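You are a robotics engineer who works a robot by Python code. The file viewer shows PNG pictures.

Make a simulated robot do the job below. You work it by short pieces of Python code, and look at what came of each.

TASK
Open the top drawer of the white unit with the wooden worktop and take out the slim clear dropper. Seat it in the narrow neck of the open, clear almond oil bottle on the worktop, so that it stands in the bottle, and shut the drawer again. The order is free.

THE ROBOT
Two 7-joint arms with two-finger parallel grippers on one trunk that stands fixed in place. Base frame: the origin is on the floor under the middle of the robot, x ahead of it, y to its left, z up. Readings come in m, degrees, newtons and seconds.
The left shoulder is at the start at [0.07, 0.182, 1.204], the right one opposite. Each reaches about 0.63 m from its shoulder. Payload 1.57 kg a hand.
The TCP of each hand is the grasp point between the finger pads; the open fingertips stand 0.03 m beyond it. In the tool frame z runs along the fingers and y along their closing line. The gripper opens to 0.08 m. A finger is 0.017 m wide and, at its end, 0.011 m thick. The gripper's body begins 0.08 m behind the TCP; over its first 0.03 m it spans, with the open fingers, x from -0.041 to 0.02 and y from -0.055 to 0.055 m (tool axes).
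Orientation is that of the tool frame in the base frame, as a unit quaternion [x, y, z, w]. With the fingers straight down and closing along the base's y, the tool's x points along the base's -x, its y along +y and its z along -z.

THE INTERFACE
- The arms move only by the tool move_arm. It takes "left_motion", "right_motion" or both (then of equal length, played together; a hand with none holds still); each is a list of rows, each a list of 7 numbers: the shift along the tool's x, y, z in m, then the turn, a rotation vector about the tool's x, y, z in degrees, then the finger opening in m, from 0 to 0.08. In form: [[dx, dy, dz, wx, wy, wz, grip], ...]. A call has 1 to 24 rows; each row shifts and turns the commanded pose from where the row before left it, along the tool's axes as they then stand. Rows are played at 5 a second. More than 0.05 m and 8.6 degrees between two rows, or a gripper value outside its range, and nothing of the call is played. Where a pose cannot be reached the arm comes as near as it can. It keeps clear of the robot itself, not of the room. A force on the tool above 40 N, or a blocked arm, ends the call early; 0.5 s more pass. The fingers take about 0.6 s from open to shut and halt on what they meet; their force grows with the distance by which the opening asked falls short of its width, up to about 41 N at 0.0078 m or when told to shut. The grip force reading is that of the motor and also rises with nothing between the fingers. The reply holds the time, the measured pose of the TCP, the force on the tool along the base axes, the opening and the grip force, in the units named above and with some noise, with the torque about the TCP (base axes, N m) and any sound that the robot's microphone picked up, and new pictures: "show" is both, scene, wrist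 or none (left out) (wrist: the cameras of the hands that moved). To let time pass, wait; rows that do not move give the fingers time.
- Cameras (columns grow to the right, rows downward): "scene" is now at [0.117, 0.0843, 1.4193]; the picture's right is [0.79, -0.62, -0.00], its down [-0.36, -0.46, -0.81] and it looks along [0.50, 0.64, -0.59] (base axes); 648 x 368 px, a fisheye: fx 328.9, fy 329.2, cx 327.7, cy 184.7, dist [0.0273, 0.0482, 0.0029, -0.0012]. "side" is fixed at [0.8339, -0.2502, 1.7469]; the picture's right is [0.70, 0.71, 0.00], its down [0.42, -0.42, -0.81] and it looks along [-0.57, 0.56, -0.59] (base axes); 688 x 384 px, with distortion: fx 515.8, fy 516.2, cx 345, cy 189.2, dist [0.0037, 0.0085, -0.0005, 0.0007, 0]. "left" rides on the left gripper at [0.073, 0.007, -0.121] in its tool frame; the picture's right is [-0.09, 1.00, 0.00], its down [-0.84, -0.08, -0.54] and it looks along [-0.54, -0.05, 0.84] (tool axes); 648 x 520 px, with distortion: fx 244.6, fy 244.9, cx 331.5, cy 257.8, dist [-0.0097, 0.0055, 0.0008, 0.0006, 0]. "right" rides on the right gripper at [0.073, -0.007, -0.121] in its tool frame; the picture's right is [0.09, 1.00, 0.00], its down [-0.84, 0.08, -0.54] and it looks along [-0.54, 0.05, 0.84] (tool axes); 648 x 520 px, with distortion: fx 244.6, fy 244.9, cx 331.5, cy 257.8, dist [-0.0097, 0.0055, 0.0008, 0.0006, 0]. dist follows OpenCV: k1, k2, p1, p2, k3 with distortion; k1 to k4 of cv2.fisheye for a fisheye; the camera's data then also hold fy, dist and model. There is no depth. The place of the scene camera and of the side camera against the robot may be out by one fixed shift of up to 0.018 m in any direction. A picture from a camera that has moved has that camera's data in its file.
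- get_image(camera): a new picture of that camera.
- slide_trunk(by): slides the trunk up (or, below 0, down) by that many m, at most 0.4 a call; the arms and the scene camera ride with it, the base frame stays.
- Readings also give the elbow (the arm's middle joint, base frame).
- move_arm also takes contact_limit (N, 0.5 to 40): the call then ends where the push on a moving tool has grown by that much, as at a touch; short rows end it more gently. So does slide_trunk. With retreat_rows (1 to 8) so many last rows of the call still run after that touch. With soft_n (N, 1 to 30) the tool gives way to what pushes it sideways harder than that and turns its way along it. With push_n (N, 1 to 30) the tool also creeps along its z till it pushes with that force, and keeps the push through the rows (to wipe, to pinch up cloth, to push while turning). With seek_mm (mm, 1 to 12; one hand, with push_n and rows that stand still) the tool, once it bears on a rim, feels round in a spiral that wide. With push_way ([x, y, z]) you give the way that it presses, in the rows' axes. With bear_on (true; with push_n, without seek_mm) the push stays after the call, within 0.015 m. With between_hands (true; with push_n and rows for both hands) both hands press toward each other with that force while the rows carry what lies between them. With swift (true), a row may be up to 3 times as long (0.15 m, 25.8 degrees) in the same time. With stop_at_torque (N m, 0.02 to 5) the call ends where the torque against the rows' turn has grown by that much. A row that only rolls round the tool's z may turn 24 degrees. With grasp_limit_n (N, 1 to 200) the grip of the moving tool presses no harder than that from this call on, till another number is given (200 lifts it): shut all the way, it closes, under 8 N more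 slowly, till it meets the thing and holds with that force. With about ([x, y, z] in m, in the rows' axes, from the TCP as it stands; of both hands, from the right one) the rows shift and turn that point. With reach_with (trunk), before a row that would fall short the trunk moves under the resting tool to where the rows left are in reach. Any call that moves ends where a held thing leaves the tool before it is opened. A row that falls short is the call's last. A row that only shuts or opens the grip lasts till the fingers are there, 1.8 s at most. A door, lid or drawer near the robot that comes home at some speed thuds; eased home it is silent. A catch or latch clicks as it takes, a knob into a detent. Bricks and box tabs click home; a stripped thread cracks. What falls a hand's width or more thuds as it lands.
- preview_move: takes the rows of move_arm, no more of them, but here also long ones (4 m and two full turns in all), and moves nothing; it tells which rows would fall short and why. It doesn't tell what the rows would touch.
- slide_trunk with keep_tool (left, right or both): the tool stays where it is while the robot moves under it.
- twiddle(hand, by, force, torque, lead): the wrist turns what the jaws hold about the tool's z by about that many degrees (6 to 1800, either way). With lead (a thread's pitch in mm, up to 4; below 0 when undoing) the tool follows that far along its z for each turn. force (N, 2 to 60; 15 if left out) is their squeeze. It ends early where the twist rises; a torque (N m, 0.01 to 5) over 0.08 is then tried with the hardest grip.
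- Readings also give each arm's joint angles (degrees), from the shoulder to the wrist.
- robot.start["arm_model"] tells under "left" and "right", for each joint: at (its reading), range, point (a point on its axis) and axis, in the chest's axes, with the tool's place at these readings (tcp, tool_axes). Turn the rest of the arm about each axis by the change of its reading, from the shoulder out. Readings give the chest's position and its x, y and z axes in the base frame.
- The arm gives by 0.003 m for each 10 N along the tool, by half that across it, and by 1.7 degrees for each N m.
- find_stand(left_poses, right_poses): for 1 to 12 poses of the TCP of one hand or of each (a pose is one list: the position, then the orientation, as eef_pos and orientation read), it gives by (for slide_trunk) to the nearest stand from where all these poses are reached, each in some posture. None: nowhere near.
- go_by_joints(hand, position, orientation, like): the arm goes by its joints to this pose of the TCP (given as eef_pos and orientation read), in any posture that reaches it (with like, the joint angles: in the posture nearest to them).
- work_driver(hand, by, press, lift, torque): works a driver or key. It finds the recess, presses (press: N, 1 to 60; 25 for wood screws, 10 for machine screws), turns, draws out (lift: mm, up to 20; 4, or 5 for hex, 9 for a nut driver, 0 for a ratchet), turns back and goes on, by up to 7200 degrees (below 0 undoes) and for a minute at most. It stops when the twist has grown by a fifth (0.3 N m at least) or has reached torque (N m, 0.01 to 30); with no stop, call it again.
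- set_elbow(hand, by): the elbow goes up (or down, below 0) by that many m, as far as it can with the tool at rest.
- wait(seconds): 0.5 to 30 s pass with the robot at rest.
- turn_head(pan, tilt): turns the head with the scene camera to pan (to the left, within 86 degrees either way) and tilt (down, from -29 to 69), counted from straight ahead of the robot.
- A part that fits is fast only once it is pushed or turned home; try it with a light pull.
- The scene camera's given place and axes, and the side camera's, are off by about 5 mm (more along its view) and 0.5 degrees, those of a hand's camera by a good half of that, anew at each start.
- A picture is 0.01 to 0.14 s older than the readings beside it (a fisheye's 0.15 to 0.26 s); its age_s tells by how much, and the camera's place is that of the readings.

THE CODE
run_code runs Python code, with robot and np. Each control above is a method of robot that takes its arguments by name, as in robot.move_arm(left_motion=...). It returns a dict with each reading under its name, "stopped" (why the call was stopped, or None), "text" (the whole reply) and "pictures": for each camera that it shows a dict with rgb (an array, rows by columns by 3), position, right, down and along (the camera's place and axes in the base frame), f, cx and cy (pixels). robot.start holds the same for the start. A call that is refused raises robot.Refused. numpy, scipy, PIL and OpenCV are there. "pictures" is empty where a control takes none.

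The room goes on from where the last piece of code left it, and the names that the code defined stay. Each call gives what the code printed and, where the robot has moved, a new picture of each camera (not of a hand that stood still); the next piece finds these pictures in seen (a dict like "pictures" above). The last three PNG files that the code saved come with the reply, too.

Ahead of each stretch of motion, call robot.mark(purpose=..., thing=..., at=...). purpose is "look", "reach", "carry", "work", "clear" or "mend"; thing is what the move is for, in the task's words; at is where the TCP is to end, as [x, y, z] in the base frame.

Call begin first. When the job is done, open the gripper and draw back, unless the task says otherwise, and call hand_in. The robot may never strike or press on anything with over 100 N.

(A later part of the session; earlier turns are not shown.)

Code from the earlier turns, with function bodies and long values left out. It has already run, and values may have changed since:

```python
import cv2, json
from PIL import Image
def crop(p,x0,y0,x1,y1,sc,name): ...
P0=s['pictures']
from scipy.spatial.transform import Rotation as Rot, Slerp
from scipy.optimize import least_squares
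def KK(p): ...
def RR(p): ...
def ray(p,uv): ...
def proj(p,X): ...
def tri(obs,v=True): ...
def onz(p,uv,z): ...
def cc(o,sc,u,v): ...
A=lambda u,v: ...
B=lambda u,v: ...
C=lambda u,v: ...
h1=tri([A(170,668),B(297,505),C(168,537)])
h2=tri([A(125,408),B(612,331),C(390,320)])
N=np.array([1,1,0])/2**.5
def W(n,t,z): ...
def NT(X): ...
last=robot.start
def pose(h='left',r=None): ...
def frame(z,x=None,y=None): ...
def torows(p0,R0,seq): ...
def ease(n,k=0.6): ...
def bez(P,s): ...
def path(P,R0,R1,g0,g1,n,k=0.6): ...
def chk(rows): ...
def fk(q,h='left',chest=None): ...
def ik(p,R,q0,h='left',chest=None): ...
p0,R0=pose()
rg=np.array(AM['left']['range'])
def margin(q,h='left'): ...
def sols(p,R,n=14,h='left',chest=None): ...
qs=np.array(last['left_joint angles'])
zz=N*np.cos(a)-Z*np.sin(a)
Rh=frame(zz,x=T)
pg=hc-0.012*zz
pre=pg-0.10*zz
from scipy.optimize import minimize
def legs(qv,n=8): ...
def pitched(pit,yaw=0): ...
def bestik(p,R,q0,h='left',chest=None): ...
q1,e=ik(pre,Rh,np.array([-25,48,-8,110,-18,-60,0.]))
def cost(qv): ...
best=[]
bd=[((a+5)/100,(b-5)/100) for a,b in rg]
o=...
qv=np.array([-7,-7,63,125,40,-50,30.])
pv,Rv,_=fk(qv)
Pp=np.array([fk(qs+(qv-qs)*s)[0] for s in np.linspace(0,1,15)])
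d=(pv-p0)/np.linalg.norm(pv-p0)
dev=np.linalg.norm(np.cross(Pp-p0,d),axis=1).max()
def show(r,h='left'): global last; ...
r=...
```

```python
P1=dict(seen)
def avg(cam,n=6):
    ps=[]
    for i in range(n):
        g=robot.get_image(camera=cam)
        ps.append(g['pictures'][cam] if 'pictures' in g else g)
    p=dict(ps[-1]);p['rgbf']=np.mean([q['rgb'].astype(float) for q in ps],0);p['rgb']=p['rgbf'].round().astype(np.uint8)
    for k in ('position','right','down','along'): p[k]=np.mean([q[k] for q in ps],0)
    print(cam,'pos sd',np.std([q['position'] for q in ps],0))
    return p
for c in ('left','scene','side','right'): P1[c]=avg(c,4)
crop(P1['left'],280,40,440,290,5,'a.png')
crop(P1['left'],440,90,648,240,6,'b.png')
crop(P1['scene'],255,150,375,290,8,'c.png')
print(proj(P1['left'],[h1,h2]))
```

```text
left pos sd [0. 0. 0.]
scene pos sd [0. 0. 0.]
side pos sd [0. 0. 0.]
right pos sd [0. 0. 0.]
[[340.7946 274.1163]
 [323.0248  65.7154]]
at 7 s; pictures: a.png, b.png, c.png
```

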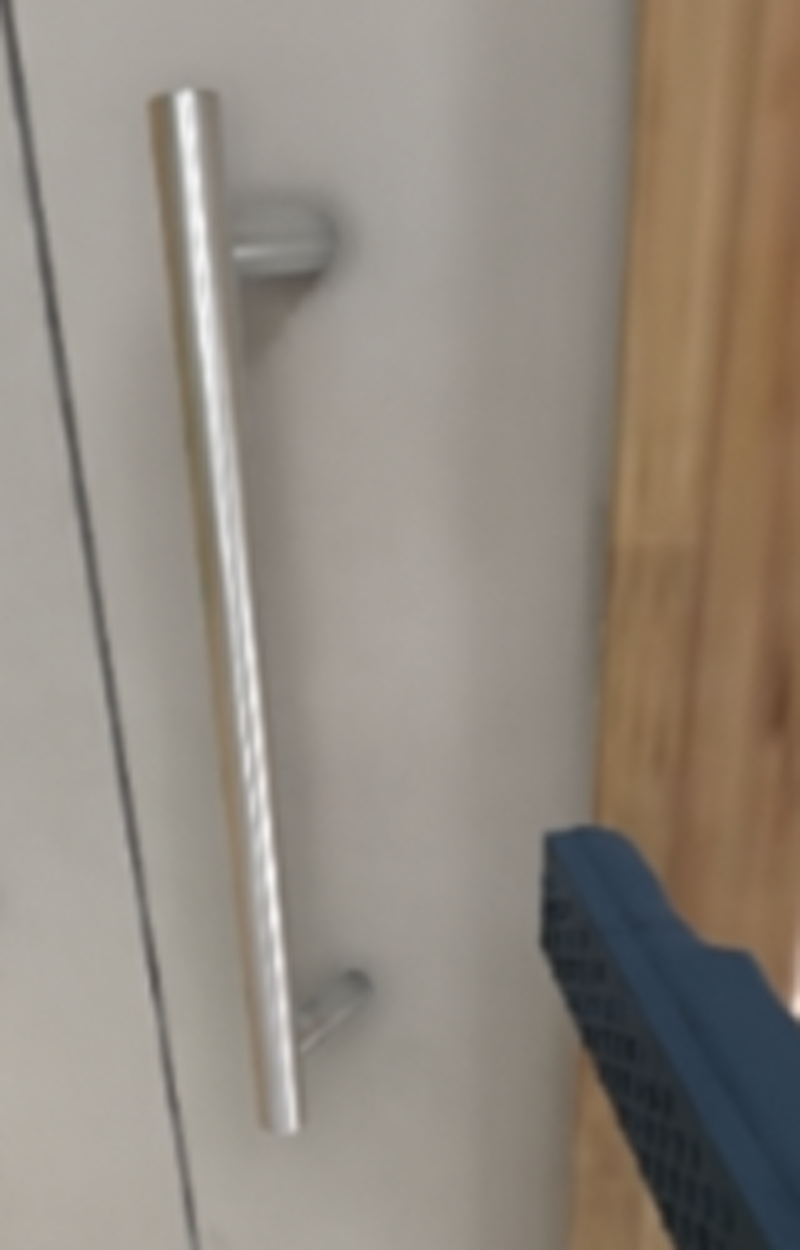

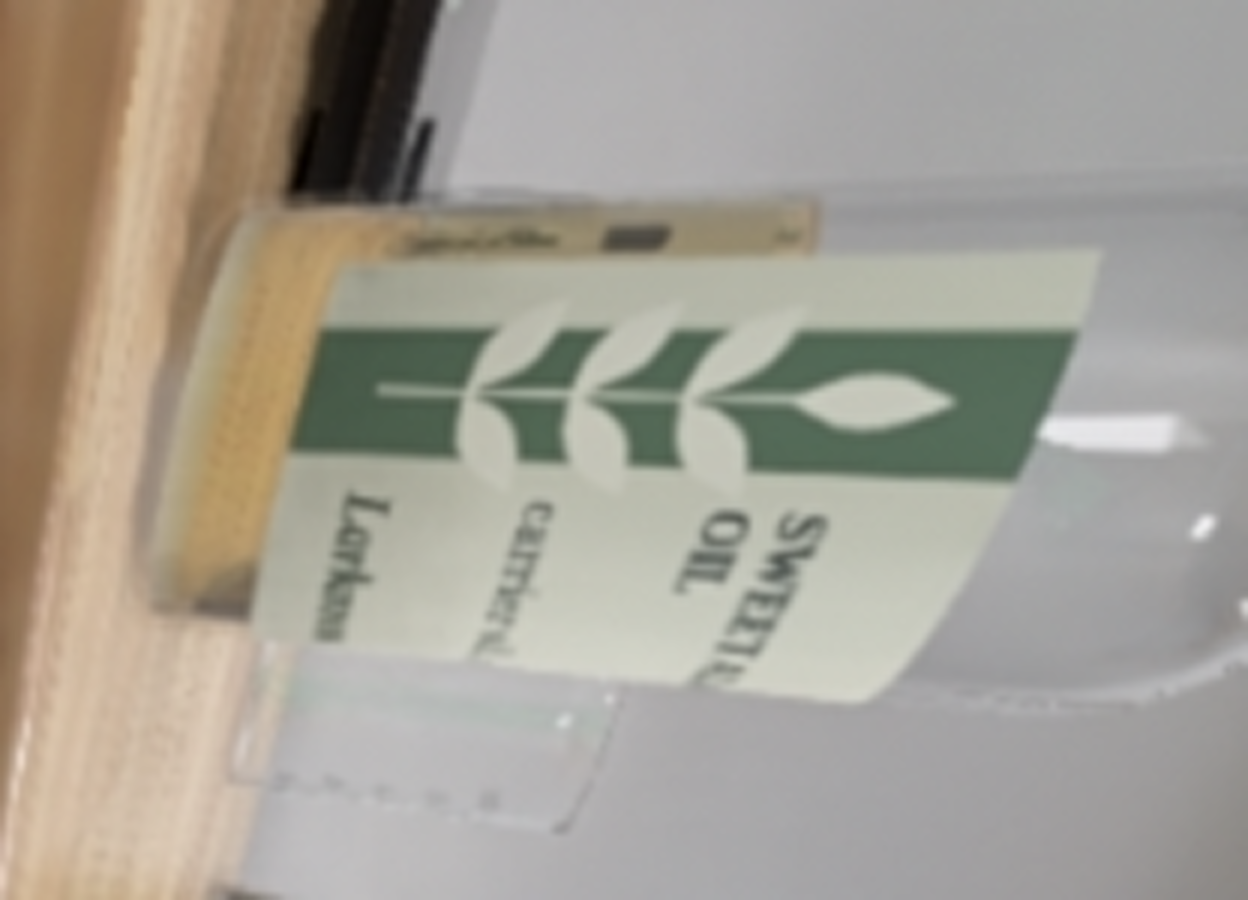

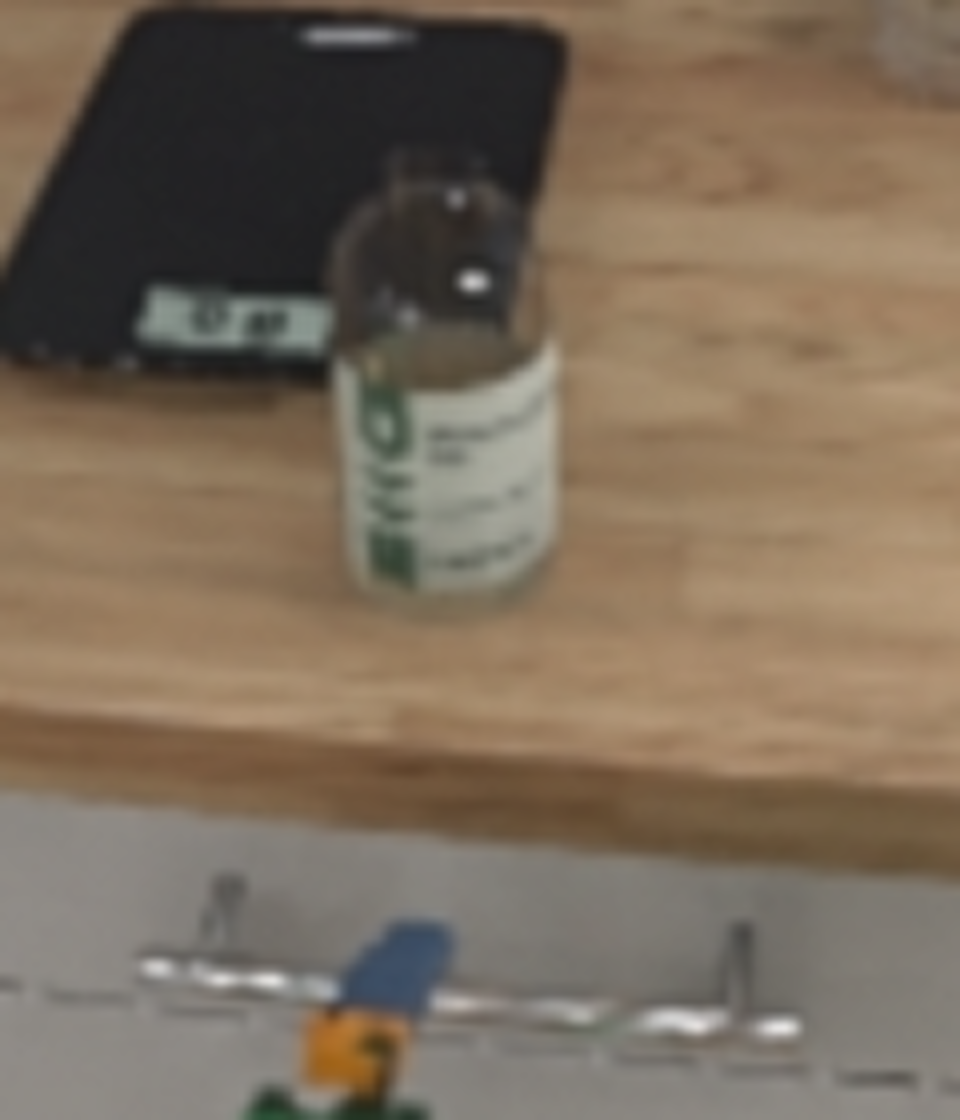

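```python
for c in P0: P0[c]['cam']=c
for c in P1: P1[c]['cam']=c
D=lambda u,v:(P1['left'],cc((280,40),5,u,v))
E=lambda u,v:(P1['left'],cc((440,90),6,u,v))
F_=lambda u,v:(P1['scene'],cc((255,150),8,u,v))
S0=lambda u,v:(P0['scene'],cc((250,110),3,u,v))
RB=lambda u,v:(P0['right'],cc((535,255),10,u,v))
OBS={'h1':[A(170,668),B(297,505),C(168,537),D(281,1133),F_(801,1029)],
'h2':[A(125,408),B(612,331),C(390,320),D(184,96),F_(138,966)],
'g1':[A(141,820),B(209,411),C(146,457),S0(305,603)],
'g2':[A(104,558),B(464,256),C(328,270),(P1['left'],(216.5,81.5)),S0(85,580)],
'k1':[B(142,340),C(127,403),(P1['left'],(208,224.5)),S0(298,676)],
'k2':[B(358,204),C(281,233),(P1['left'],(157.5,95.5)),S0(98,657),A(85,690)],
'cor':[A(107,92),C(806,67),(P1['scene'],(191,229))],
'cor2':[A(1022,97),C(1246,738),(P1['scene'],(262,118))],
'cap':[A(657,708),C(272,878),S0(469,238)],
'disp':[A(405,265),C(622,563),F_(250,320)],
'post':[B(588,390),C(403,383),D(305,240),F_(230,885)],
'post1':[B(340,523),D(356,983),F_(742,932)],
'lab1':[E(1016,480),F_(412,392),RB(560,392)],
'lab2':[E(288,452),F_(417,590),RB(272,178)],
}
del OBS['lab2'][2]
CAMS=['left','right','scene','side']
def corr(p,e):
    q=dict(p);i=CAMS.index(p['cam']);R=RR(p);R=Rot.from_matrix(R).as_matrix()
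    q['position']=p['position']+R@e[6*i:6*i+3]+(e[24:27] if i>=2 else 0)
    R2=R@Rot.from_rotvec(e[6*i+3:6*i+6]).as_matrix()
    q['right'],q['down'],q['along']=R2.T;return q
sig=np.r_[[.002]*3,[.004]*3,[.002]*3,[.004]*3,[.003,.003,.006],[.006]*3,[.003,.003,.006],[.006]*3,[.008]*3]
KNOWN=[]  # (picture, uv, X, sigma px)
def BA(v=True):
    ks=list(OBS);X0=np.array([tri(OBS[k],False) for k in ks])
    def f(x):
        e=x[:27]*sig;X=x[27:].reshape(-1,3);res=[x[:27]];cache={}
        def cp(p):
            if id(p) not in cache: cache[id(p)]=corr(p,e)
            return cache[id(p)]
        for k,Xk in zip(ks,X):
            for p,uv in OBS[k]: res.append((proj(cp(p),Xk)[0]-uv)/0.6)
        for p,uv,Xk,sg in KNOWN: res.append((proj(cp(p),Xk)[0]-uv)/sg)
        return np.concatenate(res)
    s=least_squares(f,np.r_[np.zeros(27),X0.ravel()],loss='soft_l1',f_scale=2,x_scale=np.r_[np.ones(27),np.ones(X0.size)*.003])
    e=s.x[:27]*sig;X=dict(zip(ks,s.x[27:].reshape(-1,3)))
    if v:
        print(e[:24].reshape(4,6),e[24:])
        for k in ks: print(k,NT(X[k]),[np.round(proj(corr(p,e),X[k])[0]-uv,1).tolist() for p,uv in OBS[k]])
        print([np.round(proj(corr(p,e),Xk)[0]-uv,1).tolist() for p,uv,Xk,sg in KNOWN])
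    return e,X
ERR,XX=BA()
p,R=pose()
for sx in (1,-1):
  for sy in (1,-1): print(sx,sy,proj(P1['left'],p+R.apply([sx*.0085,sy*.04,.03])),proj(corr(P1['left'],ERR),p+R.apply([sx*.0085,sy*.04,.03])))
crop(P1['left'],230,190,430,270,6,'a.png')
```

```text
[[ 0.0018  0.0037 -0.0003 -0.0017  0.0049 -0.0005]
 [ 0.0001 -0.0002 -0.0004  0.      0.0021 -0.0009]
 [ 0.0002  0.0003 -0.0038  0.001   0.0083  0.0002]
 [ 0.0004  0.0004 -0.0013 -0.0009  0.0039 -0.0015]] [ 0.0018 -0.0073  0.0011]
h1 [ 0.6255 -0.0397  0.7974] [[-0.1, 0.1], [-0.6, 0.1], [0.3, -0.4], [0.5, -0.1], [-0.1, 0.5]]
h2 [0.6253 0.1597 0.7976] [[-0.3, 0.6], [-0.1, -0.4], [0.2, 0.1], [0.2, -0.2], [0.6, 0.1]]
g1 [ 0.6254 -0.0398  0.6553] [[0.3, -0.2], [-0.3, -0.2], [-0.3, 0.3], [-0.3, 0.1]]
g2 [0.6263 0.1597 0.657 ] [[0.0, -0.1], [0.3, 0.1], [0.4, 0.1], [-0.5, 0.2], [0.3, -0.6]]
k1 [ 0.6286 -0.0414  0.5077] [[-0.0, 0.3], [0.1, -0.3], [0.3, 0.0], [-0.1, 0.6]]
k2 [0.6254 0.1591 0.5148] [[-0.0, -0.4], [0.4, 0.0], [-0.1, -0.1], [1.1, -0.5], [-0.3, 0.0]]
cor [0.628  0.3515 0.9073] [[0.3, 0.0], [-0.3, 0.1], [-0.5, -0.1]]
cor2 [1.2452 0.3501 0.9093] [[0.1, -0.2], [-0.2, -0.2], [-0.1, -0.2]]
cap [ 0.8257 -0.1571  0.9231] [[-0.1, -0.1], [0.6, 0.5], [0.2, 0.7]]
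disp [0.7785 0.151  0.93  ] [[0.2, -0.0], [-0.4, 0.5], [-0.9, 0.2]]
post [0.6665 0.1405 0.7918] [[0.2, 0.2], [0.2, -0.6], [-0.0, 0.0], [0.5, 0.1]]
post1 [ 0.6667 -0.0196  0.7935] [[0.8, 0.6], [-0.5, 0.2], [-0.0, -0.2]]
lab1 [0.6681 0.0763 0.997 ] [[-0.0, 0.1], [-0.2, -0.6], [-0.1, -0.3]]
lab2 [0.6652 0.0766 0.9279] [[-0.0, 0.0], [-0.1, -0.0]]
[]
1 1 [[393.7312 214.8069]] [[389.6181 208.9201]]
1 -1 [[274.3442 225.0902]] [[270.4479 219.1672]]
-1 1 [[392.6408 237.5402]] [[388.6656 231.8969]]
-1 -1 [[279.5236 246.7713]] [[275.7635 241.1348]]
at 7 s; pictures: a.png
```

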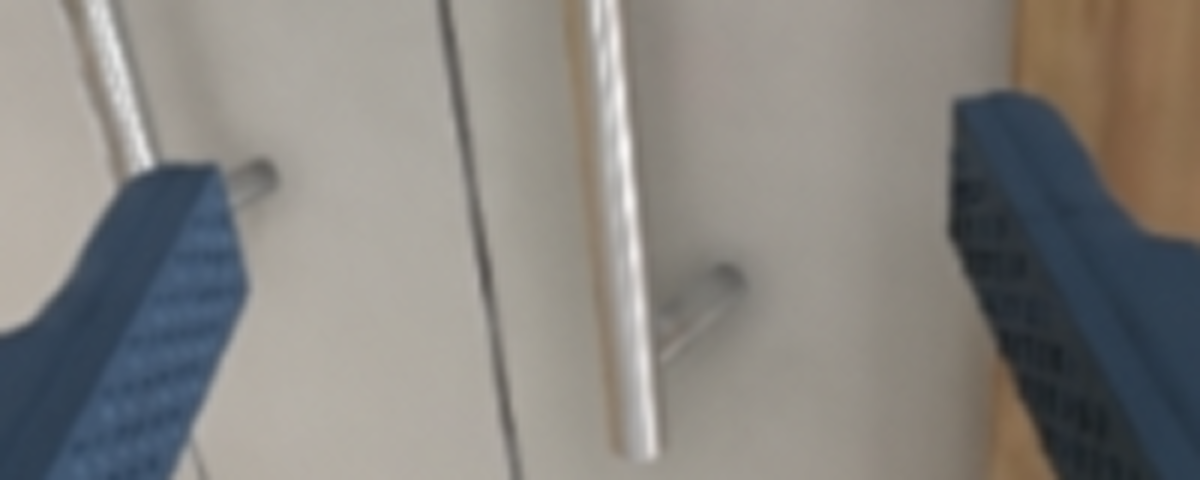

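```python
G=lambda u,v:cc((230,190),6,u,v)
p,R=pose()
for (sx,sy),uv in {(1,1):G(954,100),(-1,1):G(950,237),(1,-1):G(218,166),(-1,-1):G(248,290)}.items():
    KNOWN.append((P1['left'],np.array(uv),p+R.apply([sx*.0085,sy*.0401,.03]),1.2))
ERR,XX=BA()
hc=(XX['h1']+XX['h2'])/2;print(NT(hc))
pg=hc-0.012*zz
seq=path([p,pg-0.04*zz,pg],R,Rh,.08,.032,7)
seq=[(a,b,g) for (a,b,_),g in zip(seq,[.06,.045,.032,.032,.032,.032,.032])]
rows=torows(p,R,seq);chk(rows)
pr=robot.preview_move(left_motion=torows(p,R,seq+[(pg-N*d,Rh,0) for d in np.arange(.03,.34,.03)]));print(pr['text'])
r=robot.move_arm(left_motion=rows,show='wrist');show(r)
P2=r['pictures']['left'];P2['cam']='left'
if r['stopped'] is None:
    r=robot.move_arm(left_motion=[[0,0,0,0,0,0,0.0]]);show(r)
```

```text
[[ 0.004   0.0048  0.0022 -0.0031  0.0025 -0.0009]
 [-0.0001  0.0005  0.0003 -0.0011  0.0008  0.0009]
 [ 0.0006  0.0002 -0.0033 -0.      0.0093 -0.    ]
 [ 0.0005  0.0003 -0.0004 -0.0014  0.0035 -0.0003]] [ 0.0044 -0.0062  0.0007]
h1 [ 0.6268 -0.042   0.7978] [[-0.2, 0.1], [-0.5, 0.2], [0.2, -0.3], [0.5, -0.2], [-0.1, 0.5]]
h2 [0.6268 0.157  0.7982] [[-0.3, 0.5], [-0.1, -0.2], [0.0, 0.2], [0.1, -0.2], [0.6, 0.0]]
g1 [ 0.6268 -0.0422  0.6557] [[0.3, -0.2], [-0.2, -0.2], [-0.3, 0.3], [-0.3, 0.1]]
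g2 [0.6278 0.157  0.6576] [[0.0, -0.2], [0.3, 0.2], [0.3, 0.1], [-0.5, 0.2], [0.3, -0.7]]
k1 [ 0.6297 -0.044   0.5082] [[-0.0, 0.3], [0.1, -0.4], [0.4, -0.0], [-0.1, 0.7]]
k2 [0.6266 0.1564 0.5154] [[-0.0, -0.5], [0.4, -0.1], [-0.0, -0.0], [1.0, -0.5], [-0.3, 0.1]]
cor [0.6297 0.3487 0.907 ] [[0.3, 0.0], [-0.3, 0.1], [-0.6, -0.1]]
cor2 [1.2457 0.3468 0.9082] [[0.1, -0.1], [-0.1, -0.1], [-0.1, -0.1]]
cap [ 0.8271 -0.1591  0.9228] [[-0.1, -0.1], [0.5, 0.5], [0.2, 0.7]]
disp [0.7801 0.1488 0.9294] [[0.2, -0.0], [-0.4, 0.5], [-1.0, 0.2]]
post [0.6677 0.1377 0.7924] [[0.2, 0.3], [0.0, -0.5], [-0.0, -0.0], [0.5, 0.1]]
post1 [ 0.6678 -0.022   0.794 ] [[0.9, 0.6], [-0.5, 0.2], [0.0, -0.2]]
lab1 [0.6694 0.0738 0.997 ] [[0.0, 0.0], [-0.2, -0.6], [-0.3, -0.3]]
lab2 [0.6663 0.0741 0.9281] [[-0.0, 0.0], [-0.0, -0.0]]
[[-0.5, -0.2], [-0.7, 0.5], [0.9, -0.7], [1.5, 1.1]]
[0.6268 0.0575 0.798 ]
7 rows; max step 0.0219 0.04
every row is in reach
t 9.1 stopped None
 NT [0.6164 0.0562 0.8053] x [ 0.0031  1.     -0.0046] z [ 0.8182 -0.0051 -0.575 ] F(nt) [-0.1  1.   0. ] tq [-0.03, 0.03, 0.01] gap 0.0324 0.1 q [3.8, 39.3, -15.7, 61.7, -22.4, -32.4, -2.7] chest [0.0016, 0.0016, 1.2047]
  left joints allow a turn about the tool's z of [240.0, -360.0]
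t 9.7 stopped None
 NT [0.616  0.0566 0.8052] x [ 0.0034  1.     -0.0035] z [ 0.8196 -0.0048 -0.5729] F(nt) [ 1.3 -0.8  2.6] tq [0.13, -0.08, 0.0] gap 0.0116 40.8 q [3.7, 39.4, -15.6, 62.0, -22.5, -32.6, -2.7] chest [0.0018, 0.0015, 1.2048]
  left_mean force [0.39, 0.83, 1.27]
  right_mean force [0.01, -0.17, -0.25]
  left joints allow a turn about the tool's z of [240.0, -360.0]
at 10 s; pictures: scene, left, side
```

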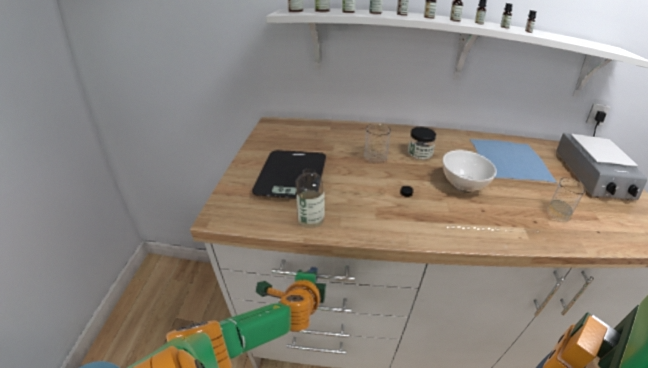

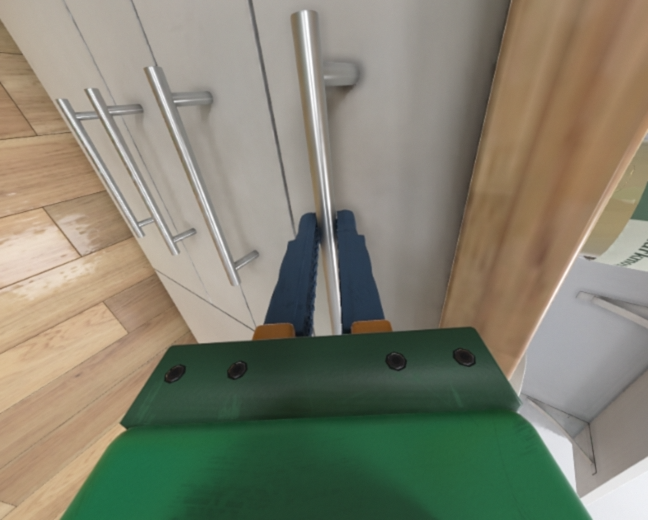

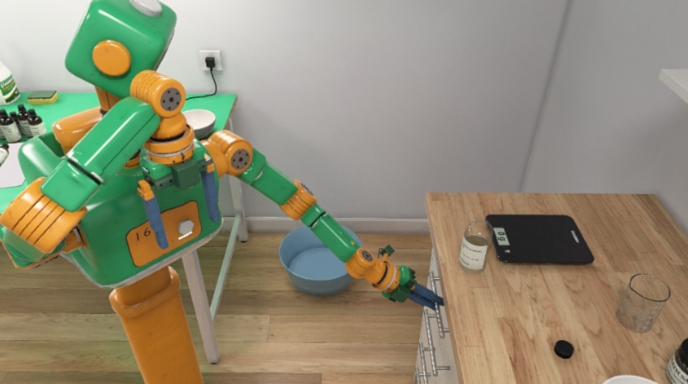

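```python
P3=seen['left'];P3['cam']='left'
p,R=pose();p_shut,R_shut=p.copy(),R
end=p-0.26*N
robot.mark(purpose='work',thing='top drawer',at=end.tolist())
rows=torows(p,R,path([p,end],R,R,0,0,20,0.9));chk(rows)
r=robot.move_arm(left_motion=rows);show(r)
```

```text
20 rows; max step 0.0196 0.0
t 14.1 stopped None
 NT [0.3603 0.0559 0.8067] x [ 0.0046  1.     -0.0024] z [ 0.8238 -0.0051 -0.5669] F(nt) [4.7 0.3 0.6] tq [0.24, -0.23, 0.0] gap 0.0117 40.3 q [-43.1, 21.4, -21.3, 109.0, -63.6, -62.5, 17.0] chest [0.0017, 0.0026, 1.2043]
  left joints allow a turn about the tool's z of [260.0, -170.0]
at 14 s; pictures: scene, left, side
```

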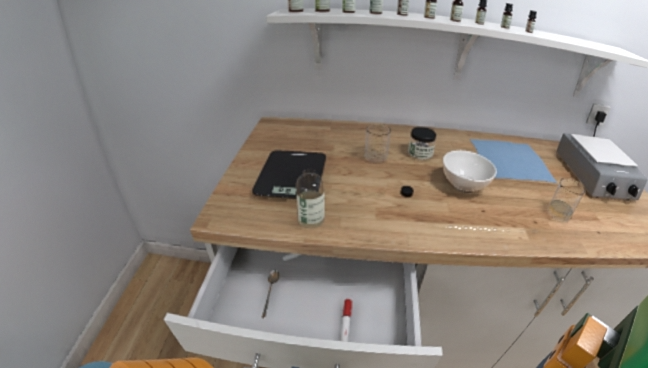

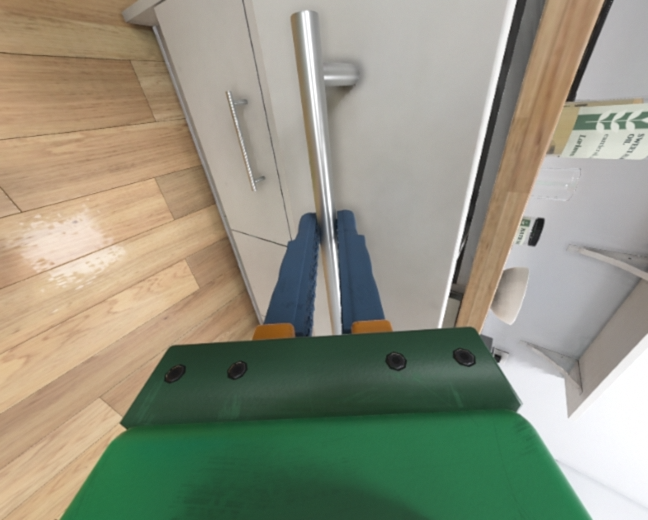

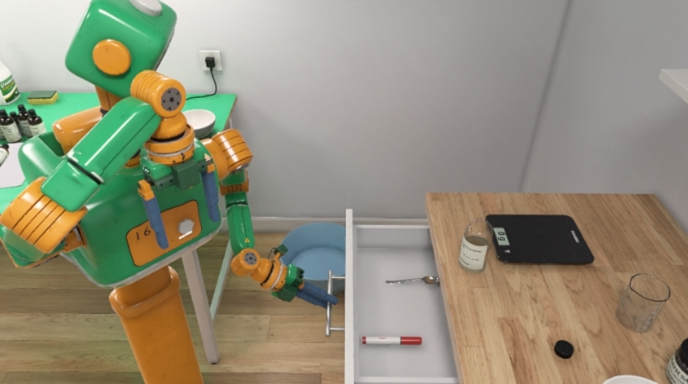

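```python
def grab(cs,n=4):
    o={}
    for c in cs: o[c]=avg(c,n);o[c]['cam']=c
    return o
P4=grab(('left','scene','side','right'))
crop(P4['scene'],190,230,440,368,5,'a.png')
crop(P4['right'],340,100,648,340,4,'b.png')
sc=corr(P4['scene'],ERR)
for uv in [(285,259),(300,254)]: print(NT(onz(sc,uv,0.76)))
print(NT(tri([(sc,(348,299)),(corr(P4['side'],ERR),(421,340))])))
```

```text
left pos sd [0. 0. 0.]
scene pos sd [0. 0. 0.]
side pos sd [0. 0. 0.]
right pos sd [0. 0. 0.]
[0.7003 0.1445 0.76  ]
[0.7235 0.108  0.76  ]
  X [0.435  0.3911 0.7722] res [[0.1, 0.3], [0.3, -0.3]]
[ 0.5841 -0.031   0.7722]
at 14 s; pictures: a.png, b.png
```

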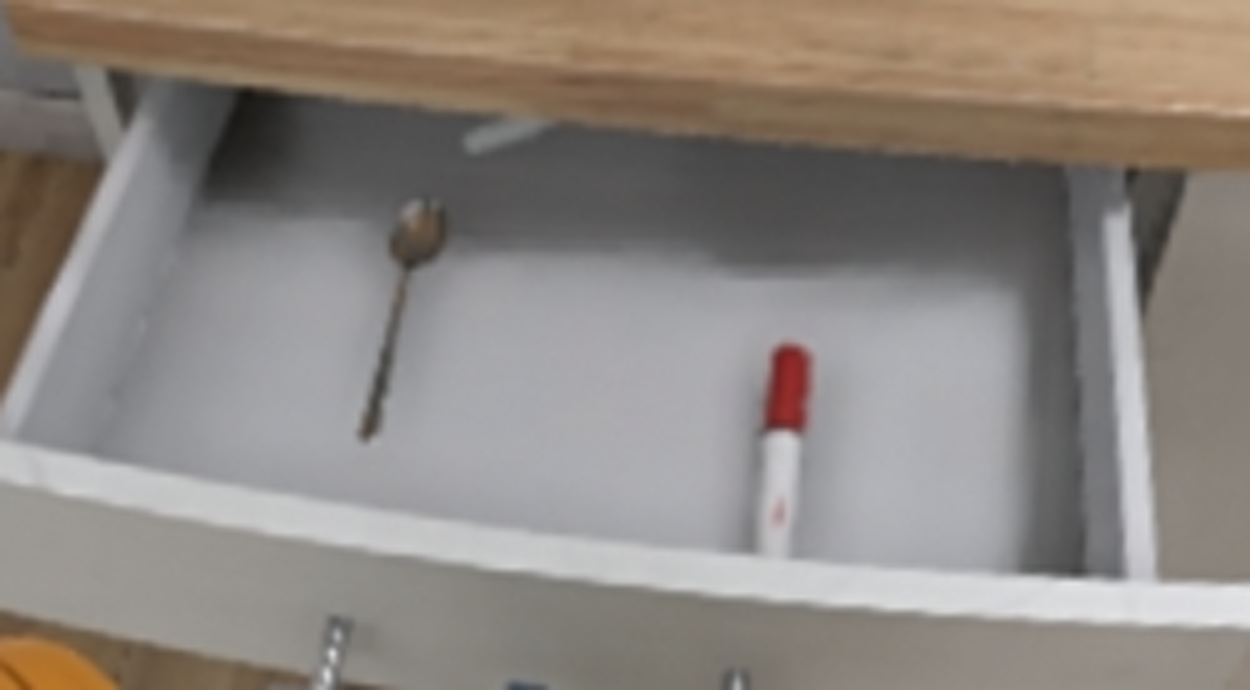

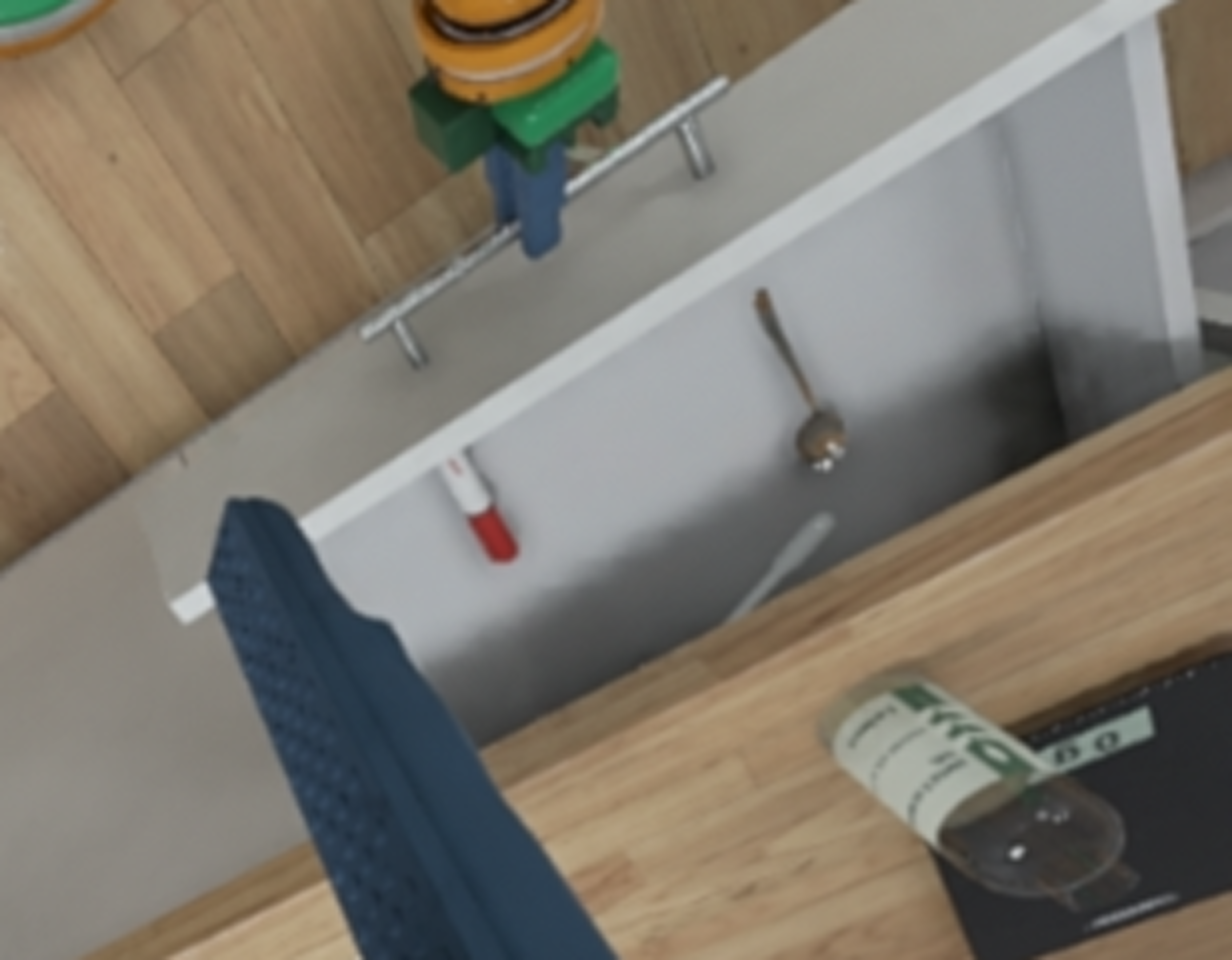

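```python
rc=corr(P4['right'],ERR)
H=lambda u,v:cc((340,100),4,u,v)
b0=tri([(sc,cc((190,230),5,465,147)),(rc,H(833,516))]);print(NT(b0))
print(NT(onz(rc,H(833,516),.768)),NT(onz(rc,H(783,566),.768)),NT(onz(rc,H(730,615),.766)))
p,R=pose();hb=p+R.apply([0,0,.012])
for d,pit in ((.15,35),(.15,50),(.15,60),(.17,60),(.17,70)):
    R1=frame(pitched(pit),x=R.apply([1,0,0]))
    seq=[(a-b.apply([0,0,.012]),b,g) for a,b,g in path([hb,hb-d*N],R,R1,0,0,15,0)]
    print(d,pit,robot.preview_move(left_motion=torows(p,R,seq))['text'])
    q=np.array(last['left_joint angles'])
    for a,b,g in seq[::2]: q,e=ik(a,b,q)
    print(q.round(0),e,fk(q)[2][[3,5]])
```

```text
X [0.3828 0.5895 0.7752] res [[0.3, -0.3], [0.1, -0.4]]
[0.6875 0.1462 0.7752]
[0.6958 0.1489 0.768 ] [0.7148 0.1122 0.768 ] [0.7348 0.0723 0.766 ]
0.15 35 every row is in reach
[-53.   7. -40.  97. -91. -76.  34.] 4.6959688917366e-05 [[-0.0947  0.1964  1.0596]
 [-0.0125  0.0666  0.9272]]
0.15 50 every row is in reach
[-59.  13. -36. 117. -70. -69.  16.] 1.4899618005356633e-05 [[-0.1047  0.2189  1.076 ]
 [ 0.0152  0.0943  0.9699]]
0.15 60 every row is in reach
[-59.  17. -33. 128. -52. -70.   4.] 1.3096340888028545e-05 [[-0.1015  0.2369  1.0779]
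 [ 0.0376  0.1167  0.9921]]
0.17 60 every row is in reach
[-61.  15. -36. 126. -58. -70.   7.] 8.125883686343961e-06 [[-0.1078  0.2277  1.0832]
 [ 0.0235  0.1026  0.9921]]
0.17 70 every row is in reach
[-59.  20. -31. 134. -38. -74.  -2.] 2.5588217650692174e-05 [[-0.0985  0.2483  1.0793]
 [ 0.0482  0.1274  1.0085]]
at 14 s; pictures: scene, side
```

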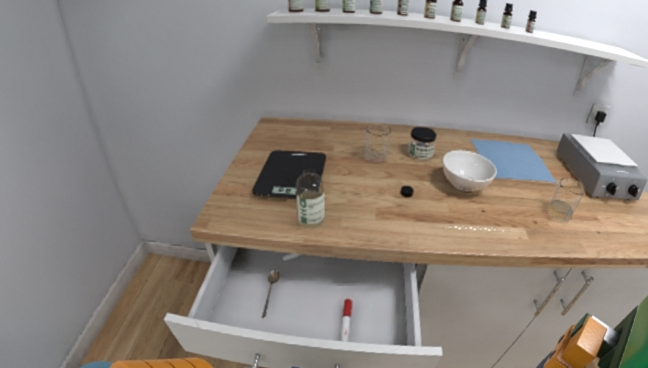

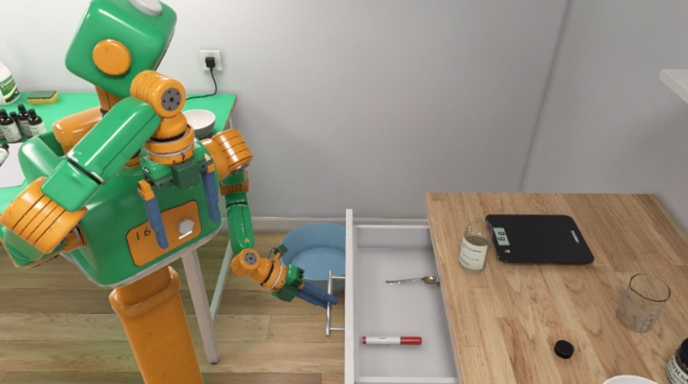

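```python
R1=frame(pitched(58),x=R.apply([1,0,0]))
seq=[(a-b.apply([0,0,.012]),b,g) for a,b,g in path([hb,hb-0.155*N],R,R1,0,0,16,0)]
robot.mark(purpose='work',thing='top drawer',at=seq[-1][0].tolist())
rows=torows(p,R,seq);chk(rows)
r=robot.move_arm(left_motion=rows,contact_limit=14);show(r)
```

```text
16 rows; max step 0.0095 1.47
t 20.7 stopped None
 NT [0.2077 0.0559 0.8116] x [-0.0044  1.      0.0031] z [ 0.5365  0.005  -0.8439] F(nt) [4.3 1.6 6.2] tq [0.44, -0.1, 0.02] gap 0.0117 41.3 q [-57.7, 18.4, -37.1, 125.5, -57.6, -73.0, 9.8] chest [0.0014, 0.0012, 1.2042]
  left joints allow a turn about the tool's z of [230.0, -170.0]
at 21 s; pictures: scene, left, side
```

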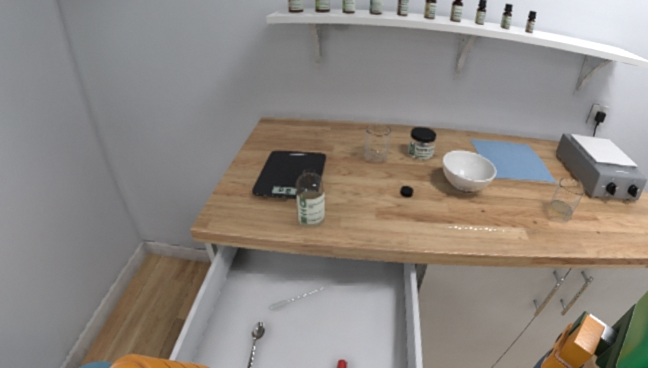

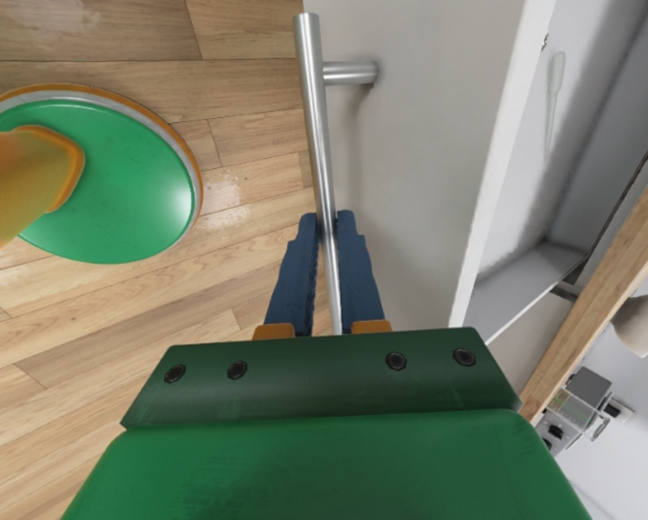

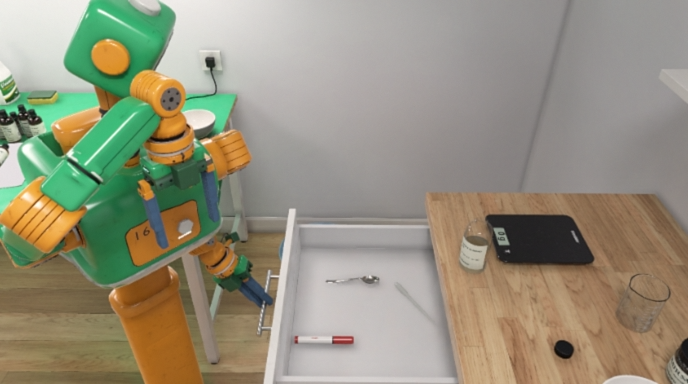

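```python
p_open,R_open=pose()
P5=grab(('left','scene','side','right'),5)
def cropc(p,x0,y0,x1,y1,sc,name=None,lo=.5,hi=99.5):
    a=(p['rgbf'] if 'rgbf' in p else p['rgb'].astype(float))[y0:y1,x0:x1]
    l,h=np.percentile(a,[lo,hi]);a=(a-l)/(h-l)*255
    im=np.clip(cv2.resize(a,None,fx=sc,fy=sc,interpolation=cv2.INTER_CUBIC),0,255).astype(np.uint8)
    if name: Image.fromarray(im).save(name)
    return im
print(proj(corr(P5['right'],ERR),[W(.535,.146,.772),W(.6,.01,.77)]))
ims=[cropc(P5['scene'],260,260,340,340,8),cropc(P5['side'],375,265,455,345,8),cropc(P5['right'],455,180,535,260,8),cropc(P5['left'],490,40,618,168,5)]
Image.fromarray(np.vstack([np.hstack(ims[:2]),np.hstack(ims[2:])])).save('a.png')
Image.fromarray(P5['right']['rgb']).save('b.png')
```

```text
left pos sd [0. 0. 0.]
scene pos sd [0. 0. 0.]
side pos sd [0. 0. 0.]
right pos sd [0. 0. 0.]
[[529.4937 183.0474]
 [483.3211 233.8917]]
at 21 s; pictures: a.png, b.png
```

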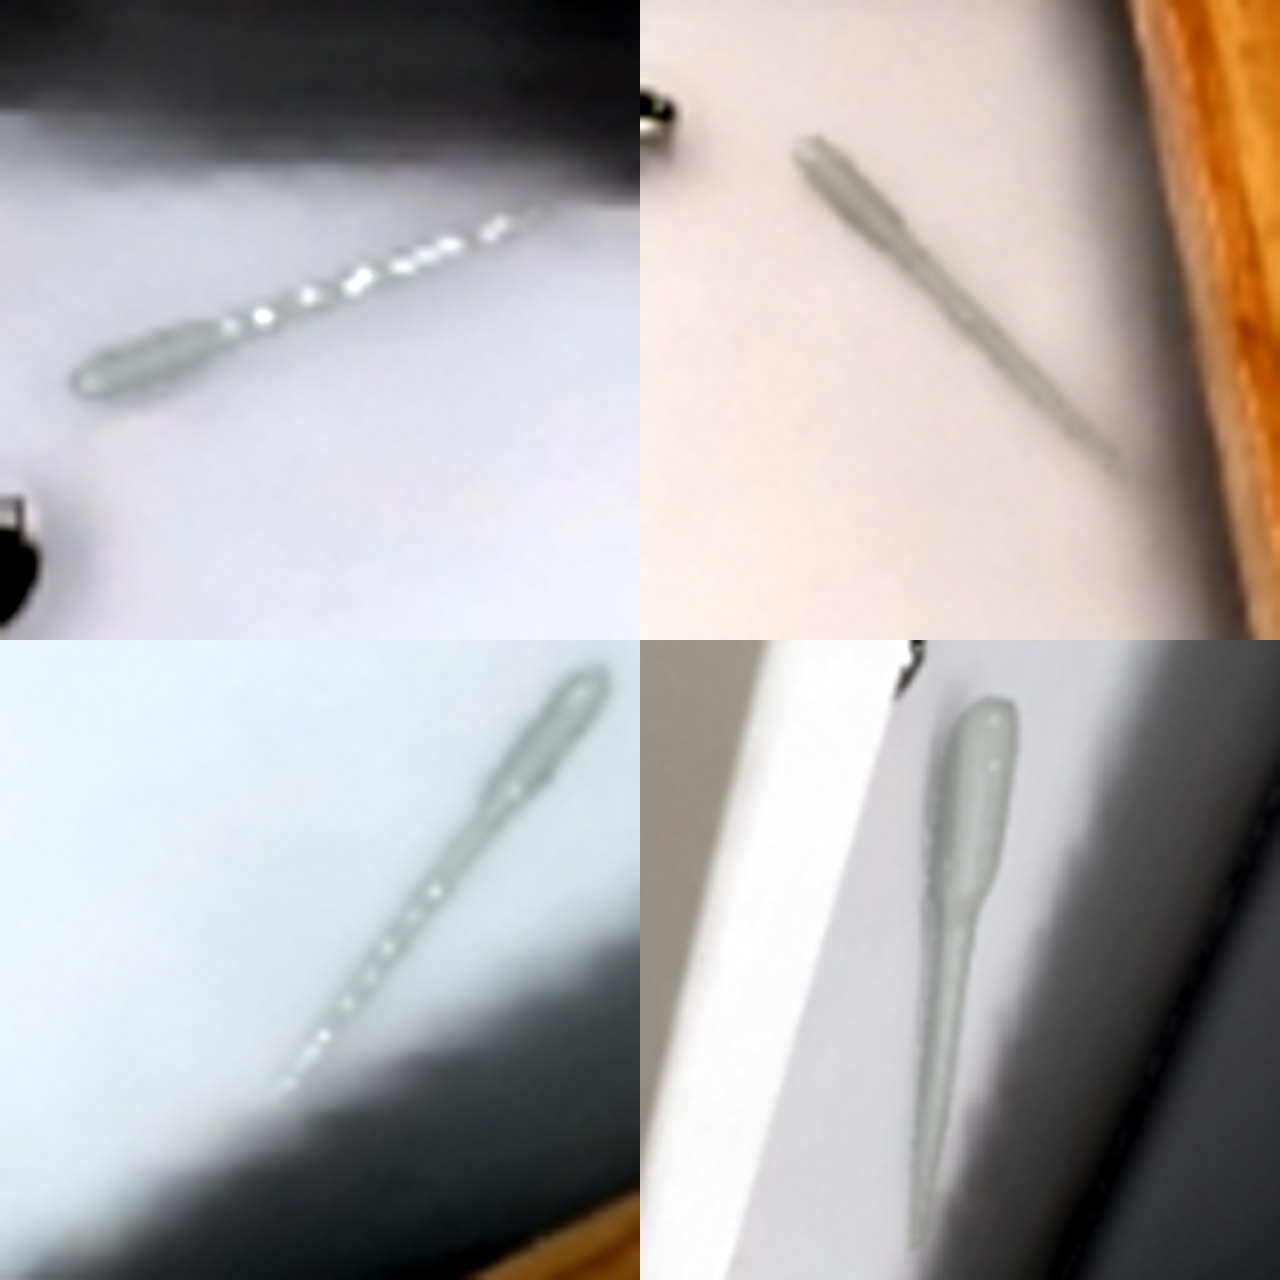

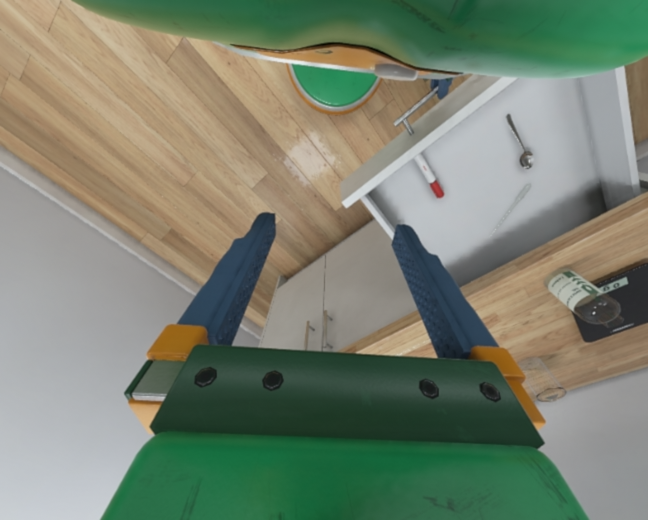

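```python
a1=lambda u,v:(P5['scene'],cc((260,260),8,u,v));a2=lambda u,v:(P5['side'],cc((375,265),8,u-640,v))
a3=lambda u,v:(P5['right'],cc((455,180),8,u,v-640));a4=lambda u,v:(P5['left'],cc((490,40),5,u-640,v-640))
OBS['bulb']=[a1(70,388),a2(800,141),a3(604,669),a4(994,698)]
OBS['shoulder']=[a1(228,331),a2(905,250),a3(494,817),a4(960,912)]
OBS['tip']=[a1(555,206),a2(1130,477),a3(268,1107),a4(917,1252)]
OBS['h2'].append((P3,(305,15)));OBS['g2'].append((P3,(153.5,67.5)));OBS['g1'].append((P3,(236,285)))
OBS['k2'].append((P3,(91,89)));OBS['k1'].append((P3,(176,254)))
OBS['k1']=[o for o in OBS['k1']]
ERR,XX=BA()
print(np.linalg.norm(XX['bulb']-XX['tip']),np.linalg.norm(XX['bulb']-XX['shoulder']))
Pm={c:avg(c,16) for c in ('scene','side','right')}
for c in Pm: Pm[c]['cam']=c
ims=[cropc(Pm['scene'],290,160,330,200,16,hi=85),cropc(Pm['side'],460,205,500,245,16,lo=20,hi=92),cropc(Pm['right'],592,296,632,336,16,hi=85)]
Image.fromarray(np.hstack(ims)).save('a.png')
```

```text
[[ 0.0035  0.0032  0.0034 -0.0104  0.0046  0.003 ]
 [-0.0007  0.0016 -0.0005 -0.005  -0.0018  0.0011]
 [ 0.0001  0.0003 -0.0011  0.0008  0.0118 -0.0013]
 [ 0.      0.0001 -0.0057 -0.0043  0.0078 -0.0006]] [ 0.0051 -0.0091  0.0044]
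h1 [ 0.6314 -0.0461  0.795 ] [[-0.3, 0.2], [-0.8, 0.1], [-0.2, -0.3], [0.9, -0.5], [-0.1, 0.7]]
h2 [0.6333 0.1545 0.7955] [[0.1, 0.4], [-0.0, 0.4], [0.2, 0.6], [2.0, 2.6], [0.8, -0.4], [-0.9, -0.8]]
g1 [ 0.6305 -0.0472  0.6537] [[-0.2, -0.4], [-0.5, -0.1], [-1.1, 0.2], [-0.0, 0.3], [0.3, -0.4]]
g2 [0.6343 0.1544 0.6512] [[0.2, 0.3], [-0.0, 0.2], [0.1, -0.2], [0.2, 1.9], [0.4, -0.5], [-0.3, -0.8]]
k1 [ 0.6324 -0.048   0.5061] [[-0.0, -0.0], [-0.7, -1.0], [0.9, 0.6], [-0.4, 1.0], [0.1, -0.6]]
k2 [0.6337 0.1538 0.5071] [[-0.1, -0.5], [0.2, -0.6], [1.0, 0.9], [1.0, -0.5], [-0.1, 0.4], [-0.4, -0.7]]
cor [0.635  0.3477 0.9045] [[0.1, 0.1], [-0.1, 0.2], [-0.4, -0.0]]
cor2 [1.2579 0.3459 0.9069] [[0.2, -0.3], [-0.3, -0.4], [-0.0, -0.4]]
cap [ 0.8332 -0.164   0.9218] [[-0.0, -0.1], [0.4, 0.6], [0.1, 0.8]]
disp [0.7865 0.1465 0.9276] [[0.2, -0.0], [-0.3, 0.7], [-1.1, 0.3]]
post [0.6743 0.1363 0.7885] [[0.4, 0.3], [0.4, -0.8], [-0.1, 0.3], [0.2, -0.0]]
post1 [ 0.6727 -0.0259  0.7914] [[0.6, 0.6], [-0.3, 0.1], [-0.0, 0.1]]
lab1 [0.6733 0.072  0.9971] [[-0.1, 0.2], [-0.7, -0.6], [0.2, -0.2]]
lab2 [0.6716 0.0719 0.9272] [[-0.1, 0.1], [-0.4, -0.2]]
bulb [0.5408 0.1452 0.7677] [[0.7, -0.1], [-0.1, -0.1], [-0.1, -0.1], [-0.0, -0.2]]
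shoulder [0.5711 0.1057 0.7635] [[0.2, -0.3], [-0.1, -0.9], [-0.4, 0.2], [-0.2, -0.1]]
tip [0.6305 0.015  0.7608] [[0.1, 0.3], [0.2, 0.5], [0.5, -0.4], [0.2, 0.1]]
[[0.0, -0.1], [-0.2, 0.7], [0.4, -0.1], [1.1, 1.7]]
0.15827087460942912 0.04999615522678849
scene pos sd [0. 0. 0.]
side pos sd [0. 0. 0.]
right pos sd [0. 0. 0.]
at 21 s; pictures: a.png
```

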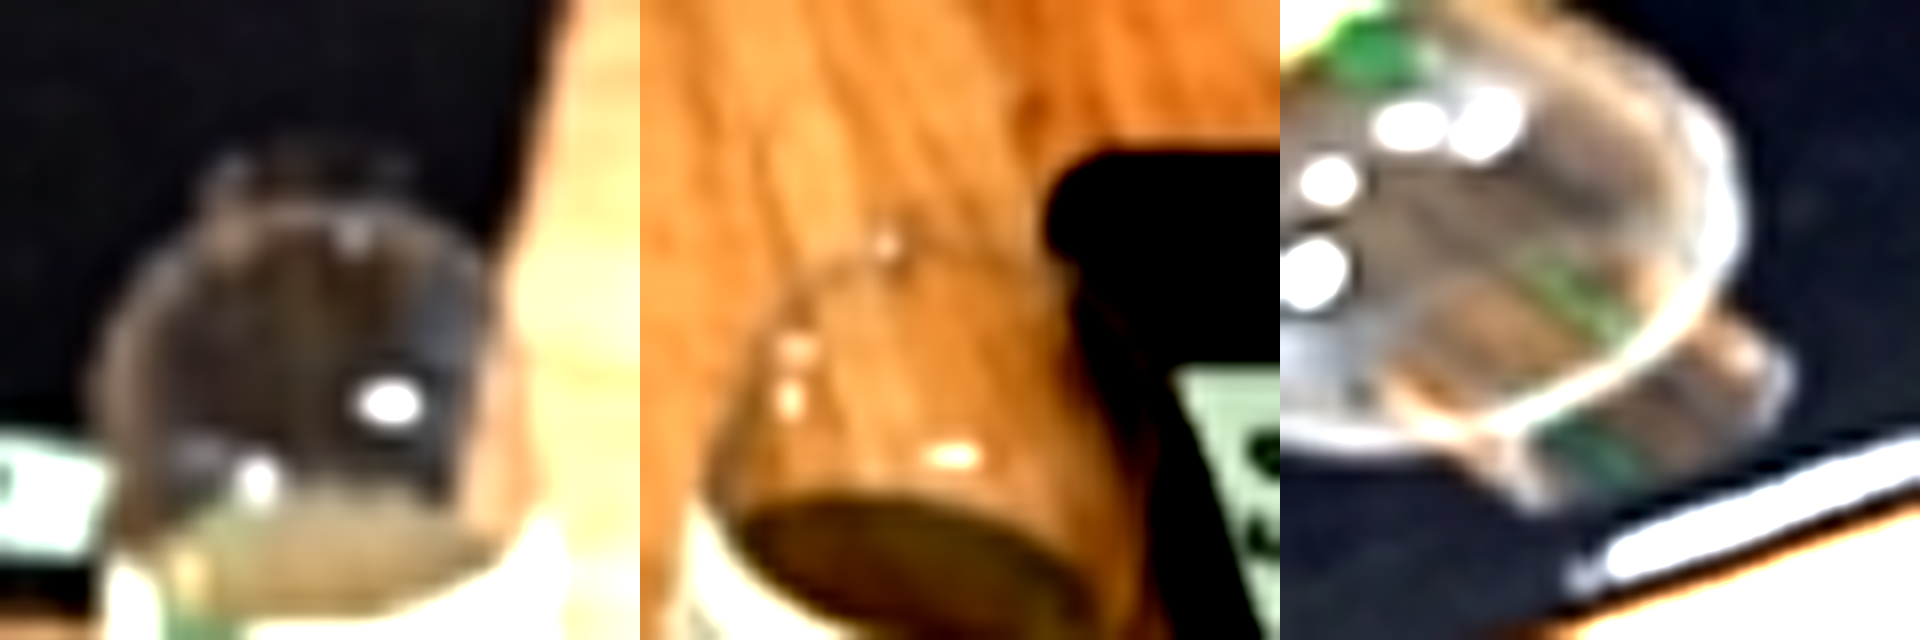

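```python
nk=tri([(corr(Pm['scene'],ERR),cc((290,160),16,312,195)),(corr(Pm['right'],ERR),cc((592,296),16,1655-1280,425)))]);print(NT(nk))
dd=XX['tip']-XX['bulb'];dd/=np.linalg.norm(dd);dh=dd*[1,1,0];dh/=np.linalg.norm(dh);print(NT(dd))
def grasp(tilt,sx):
    a=np.radians(tilt);z=-Z*np.cos(a)+dh*np.sin(a);R=frame(z,x=sx*dh)
    tipc=XX['bulb']+dh*0.018;tipc[2]=0.7615+0.001+0.0085*np.sin(a)
    return tipc-0.03*z,R
for dz in (0,-.06):
 ch=np.array(last['chest position'])+[0,0,dz]
 for tilt in (35,):
  for sx in (1,-1):
    pgr,Rg=grasp(tilt,sx)
    q,e=bestik(pgr,Rg,[20,60,-40,50,30,-50,-100 if sx>0 else 0],chest=ch);print(dz,tilt,sx,'pick',q.round(0),round(e,2))
    if sx>0:
        q,e=bestik(pgr,Rg,[20,60,-40,50,30,-50,130],chest=ch);print(dz,tilt,sx,'pick',q.round(0),round(e,2))
    for yaw in (0,-25):
      for h in (0.16,0.02):
        Rb=frame(pitched(tilt+2.5,yaw),x=-sx*Z);pb=nk+Z*h-Rb.apply([0,0,.03])
        q2,e=bestik(pb,Rb,q,chest=ch);print('    yaw',yaw,h,q2.round(0),round(e,2))
```

```text
Traceback (most recent call last):
  File "code22", line 2
    nk=tri([(corr(Pm['scene'],ERR),cc((290,160),16,312,195)),(corr(Pm['right'],ERR),cc((592,296),16,1655-1280,425)))]);print(NT(nk))
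                                                                                                                   ^
SyntaxError: closing parenthesis ')' does not match opening parenthesis '['
at 21 s; pictures: none, as the robot has not moved
```

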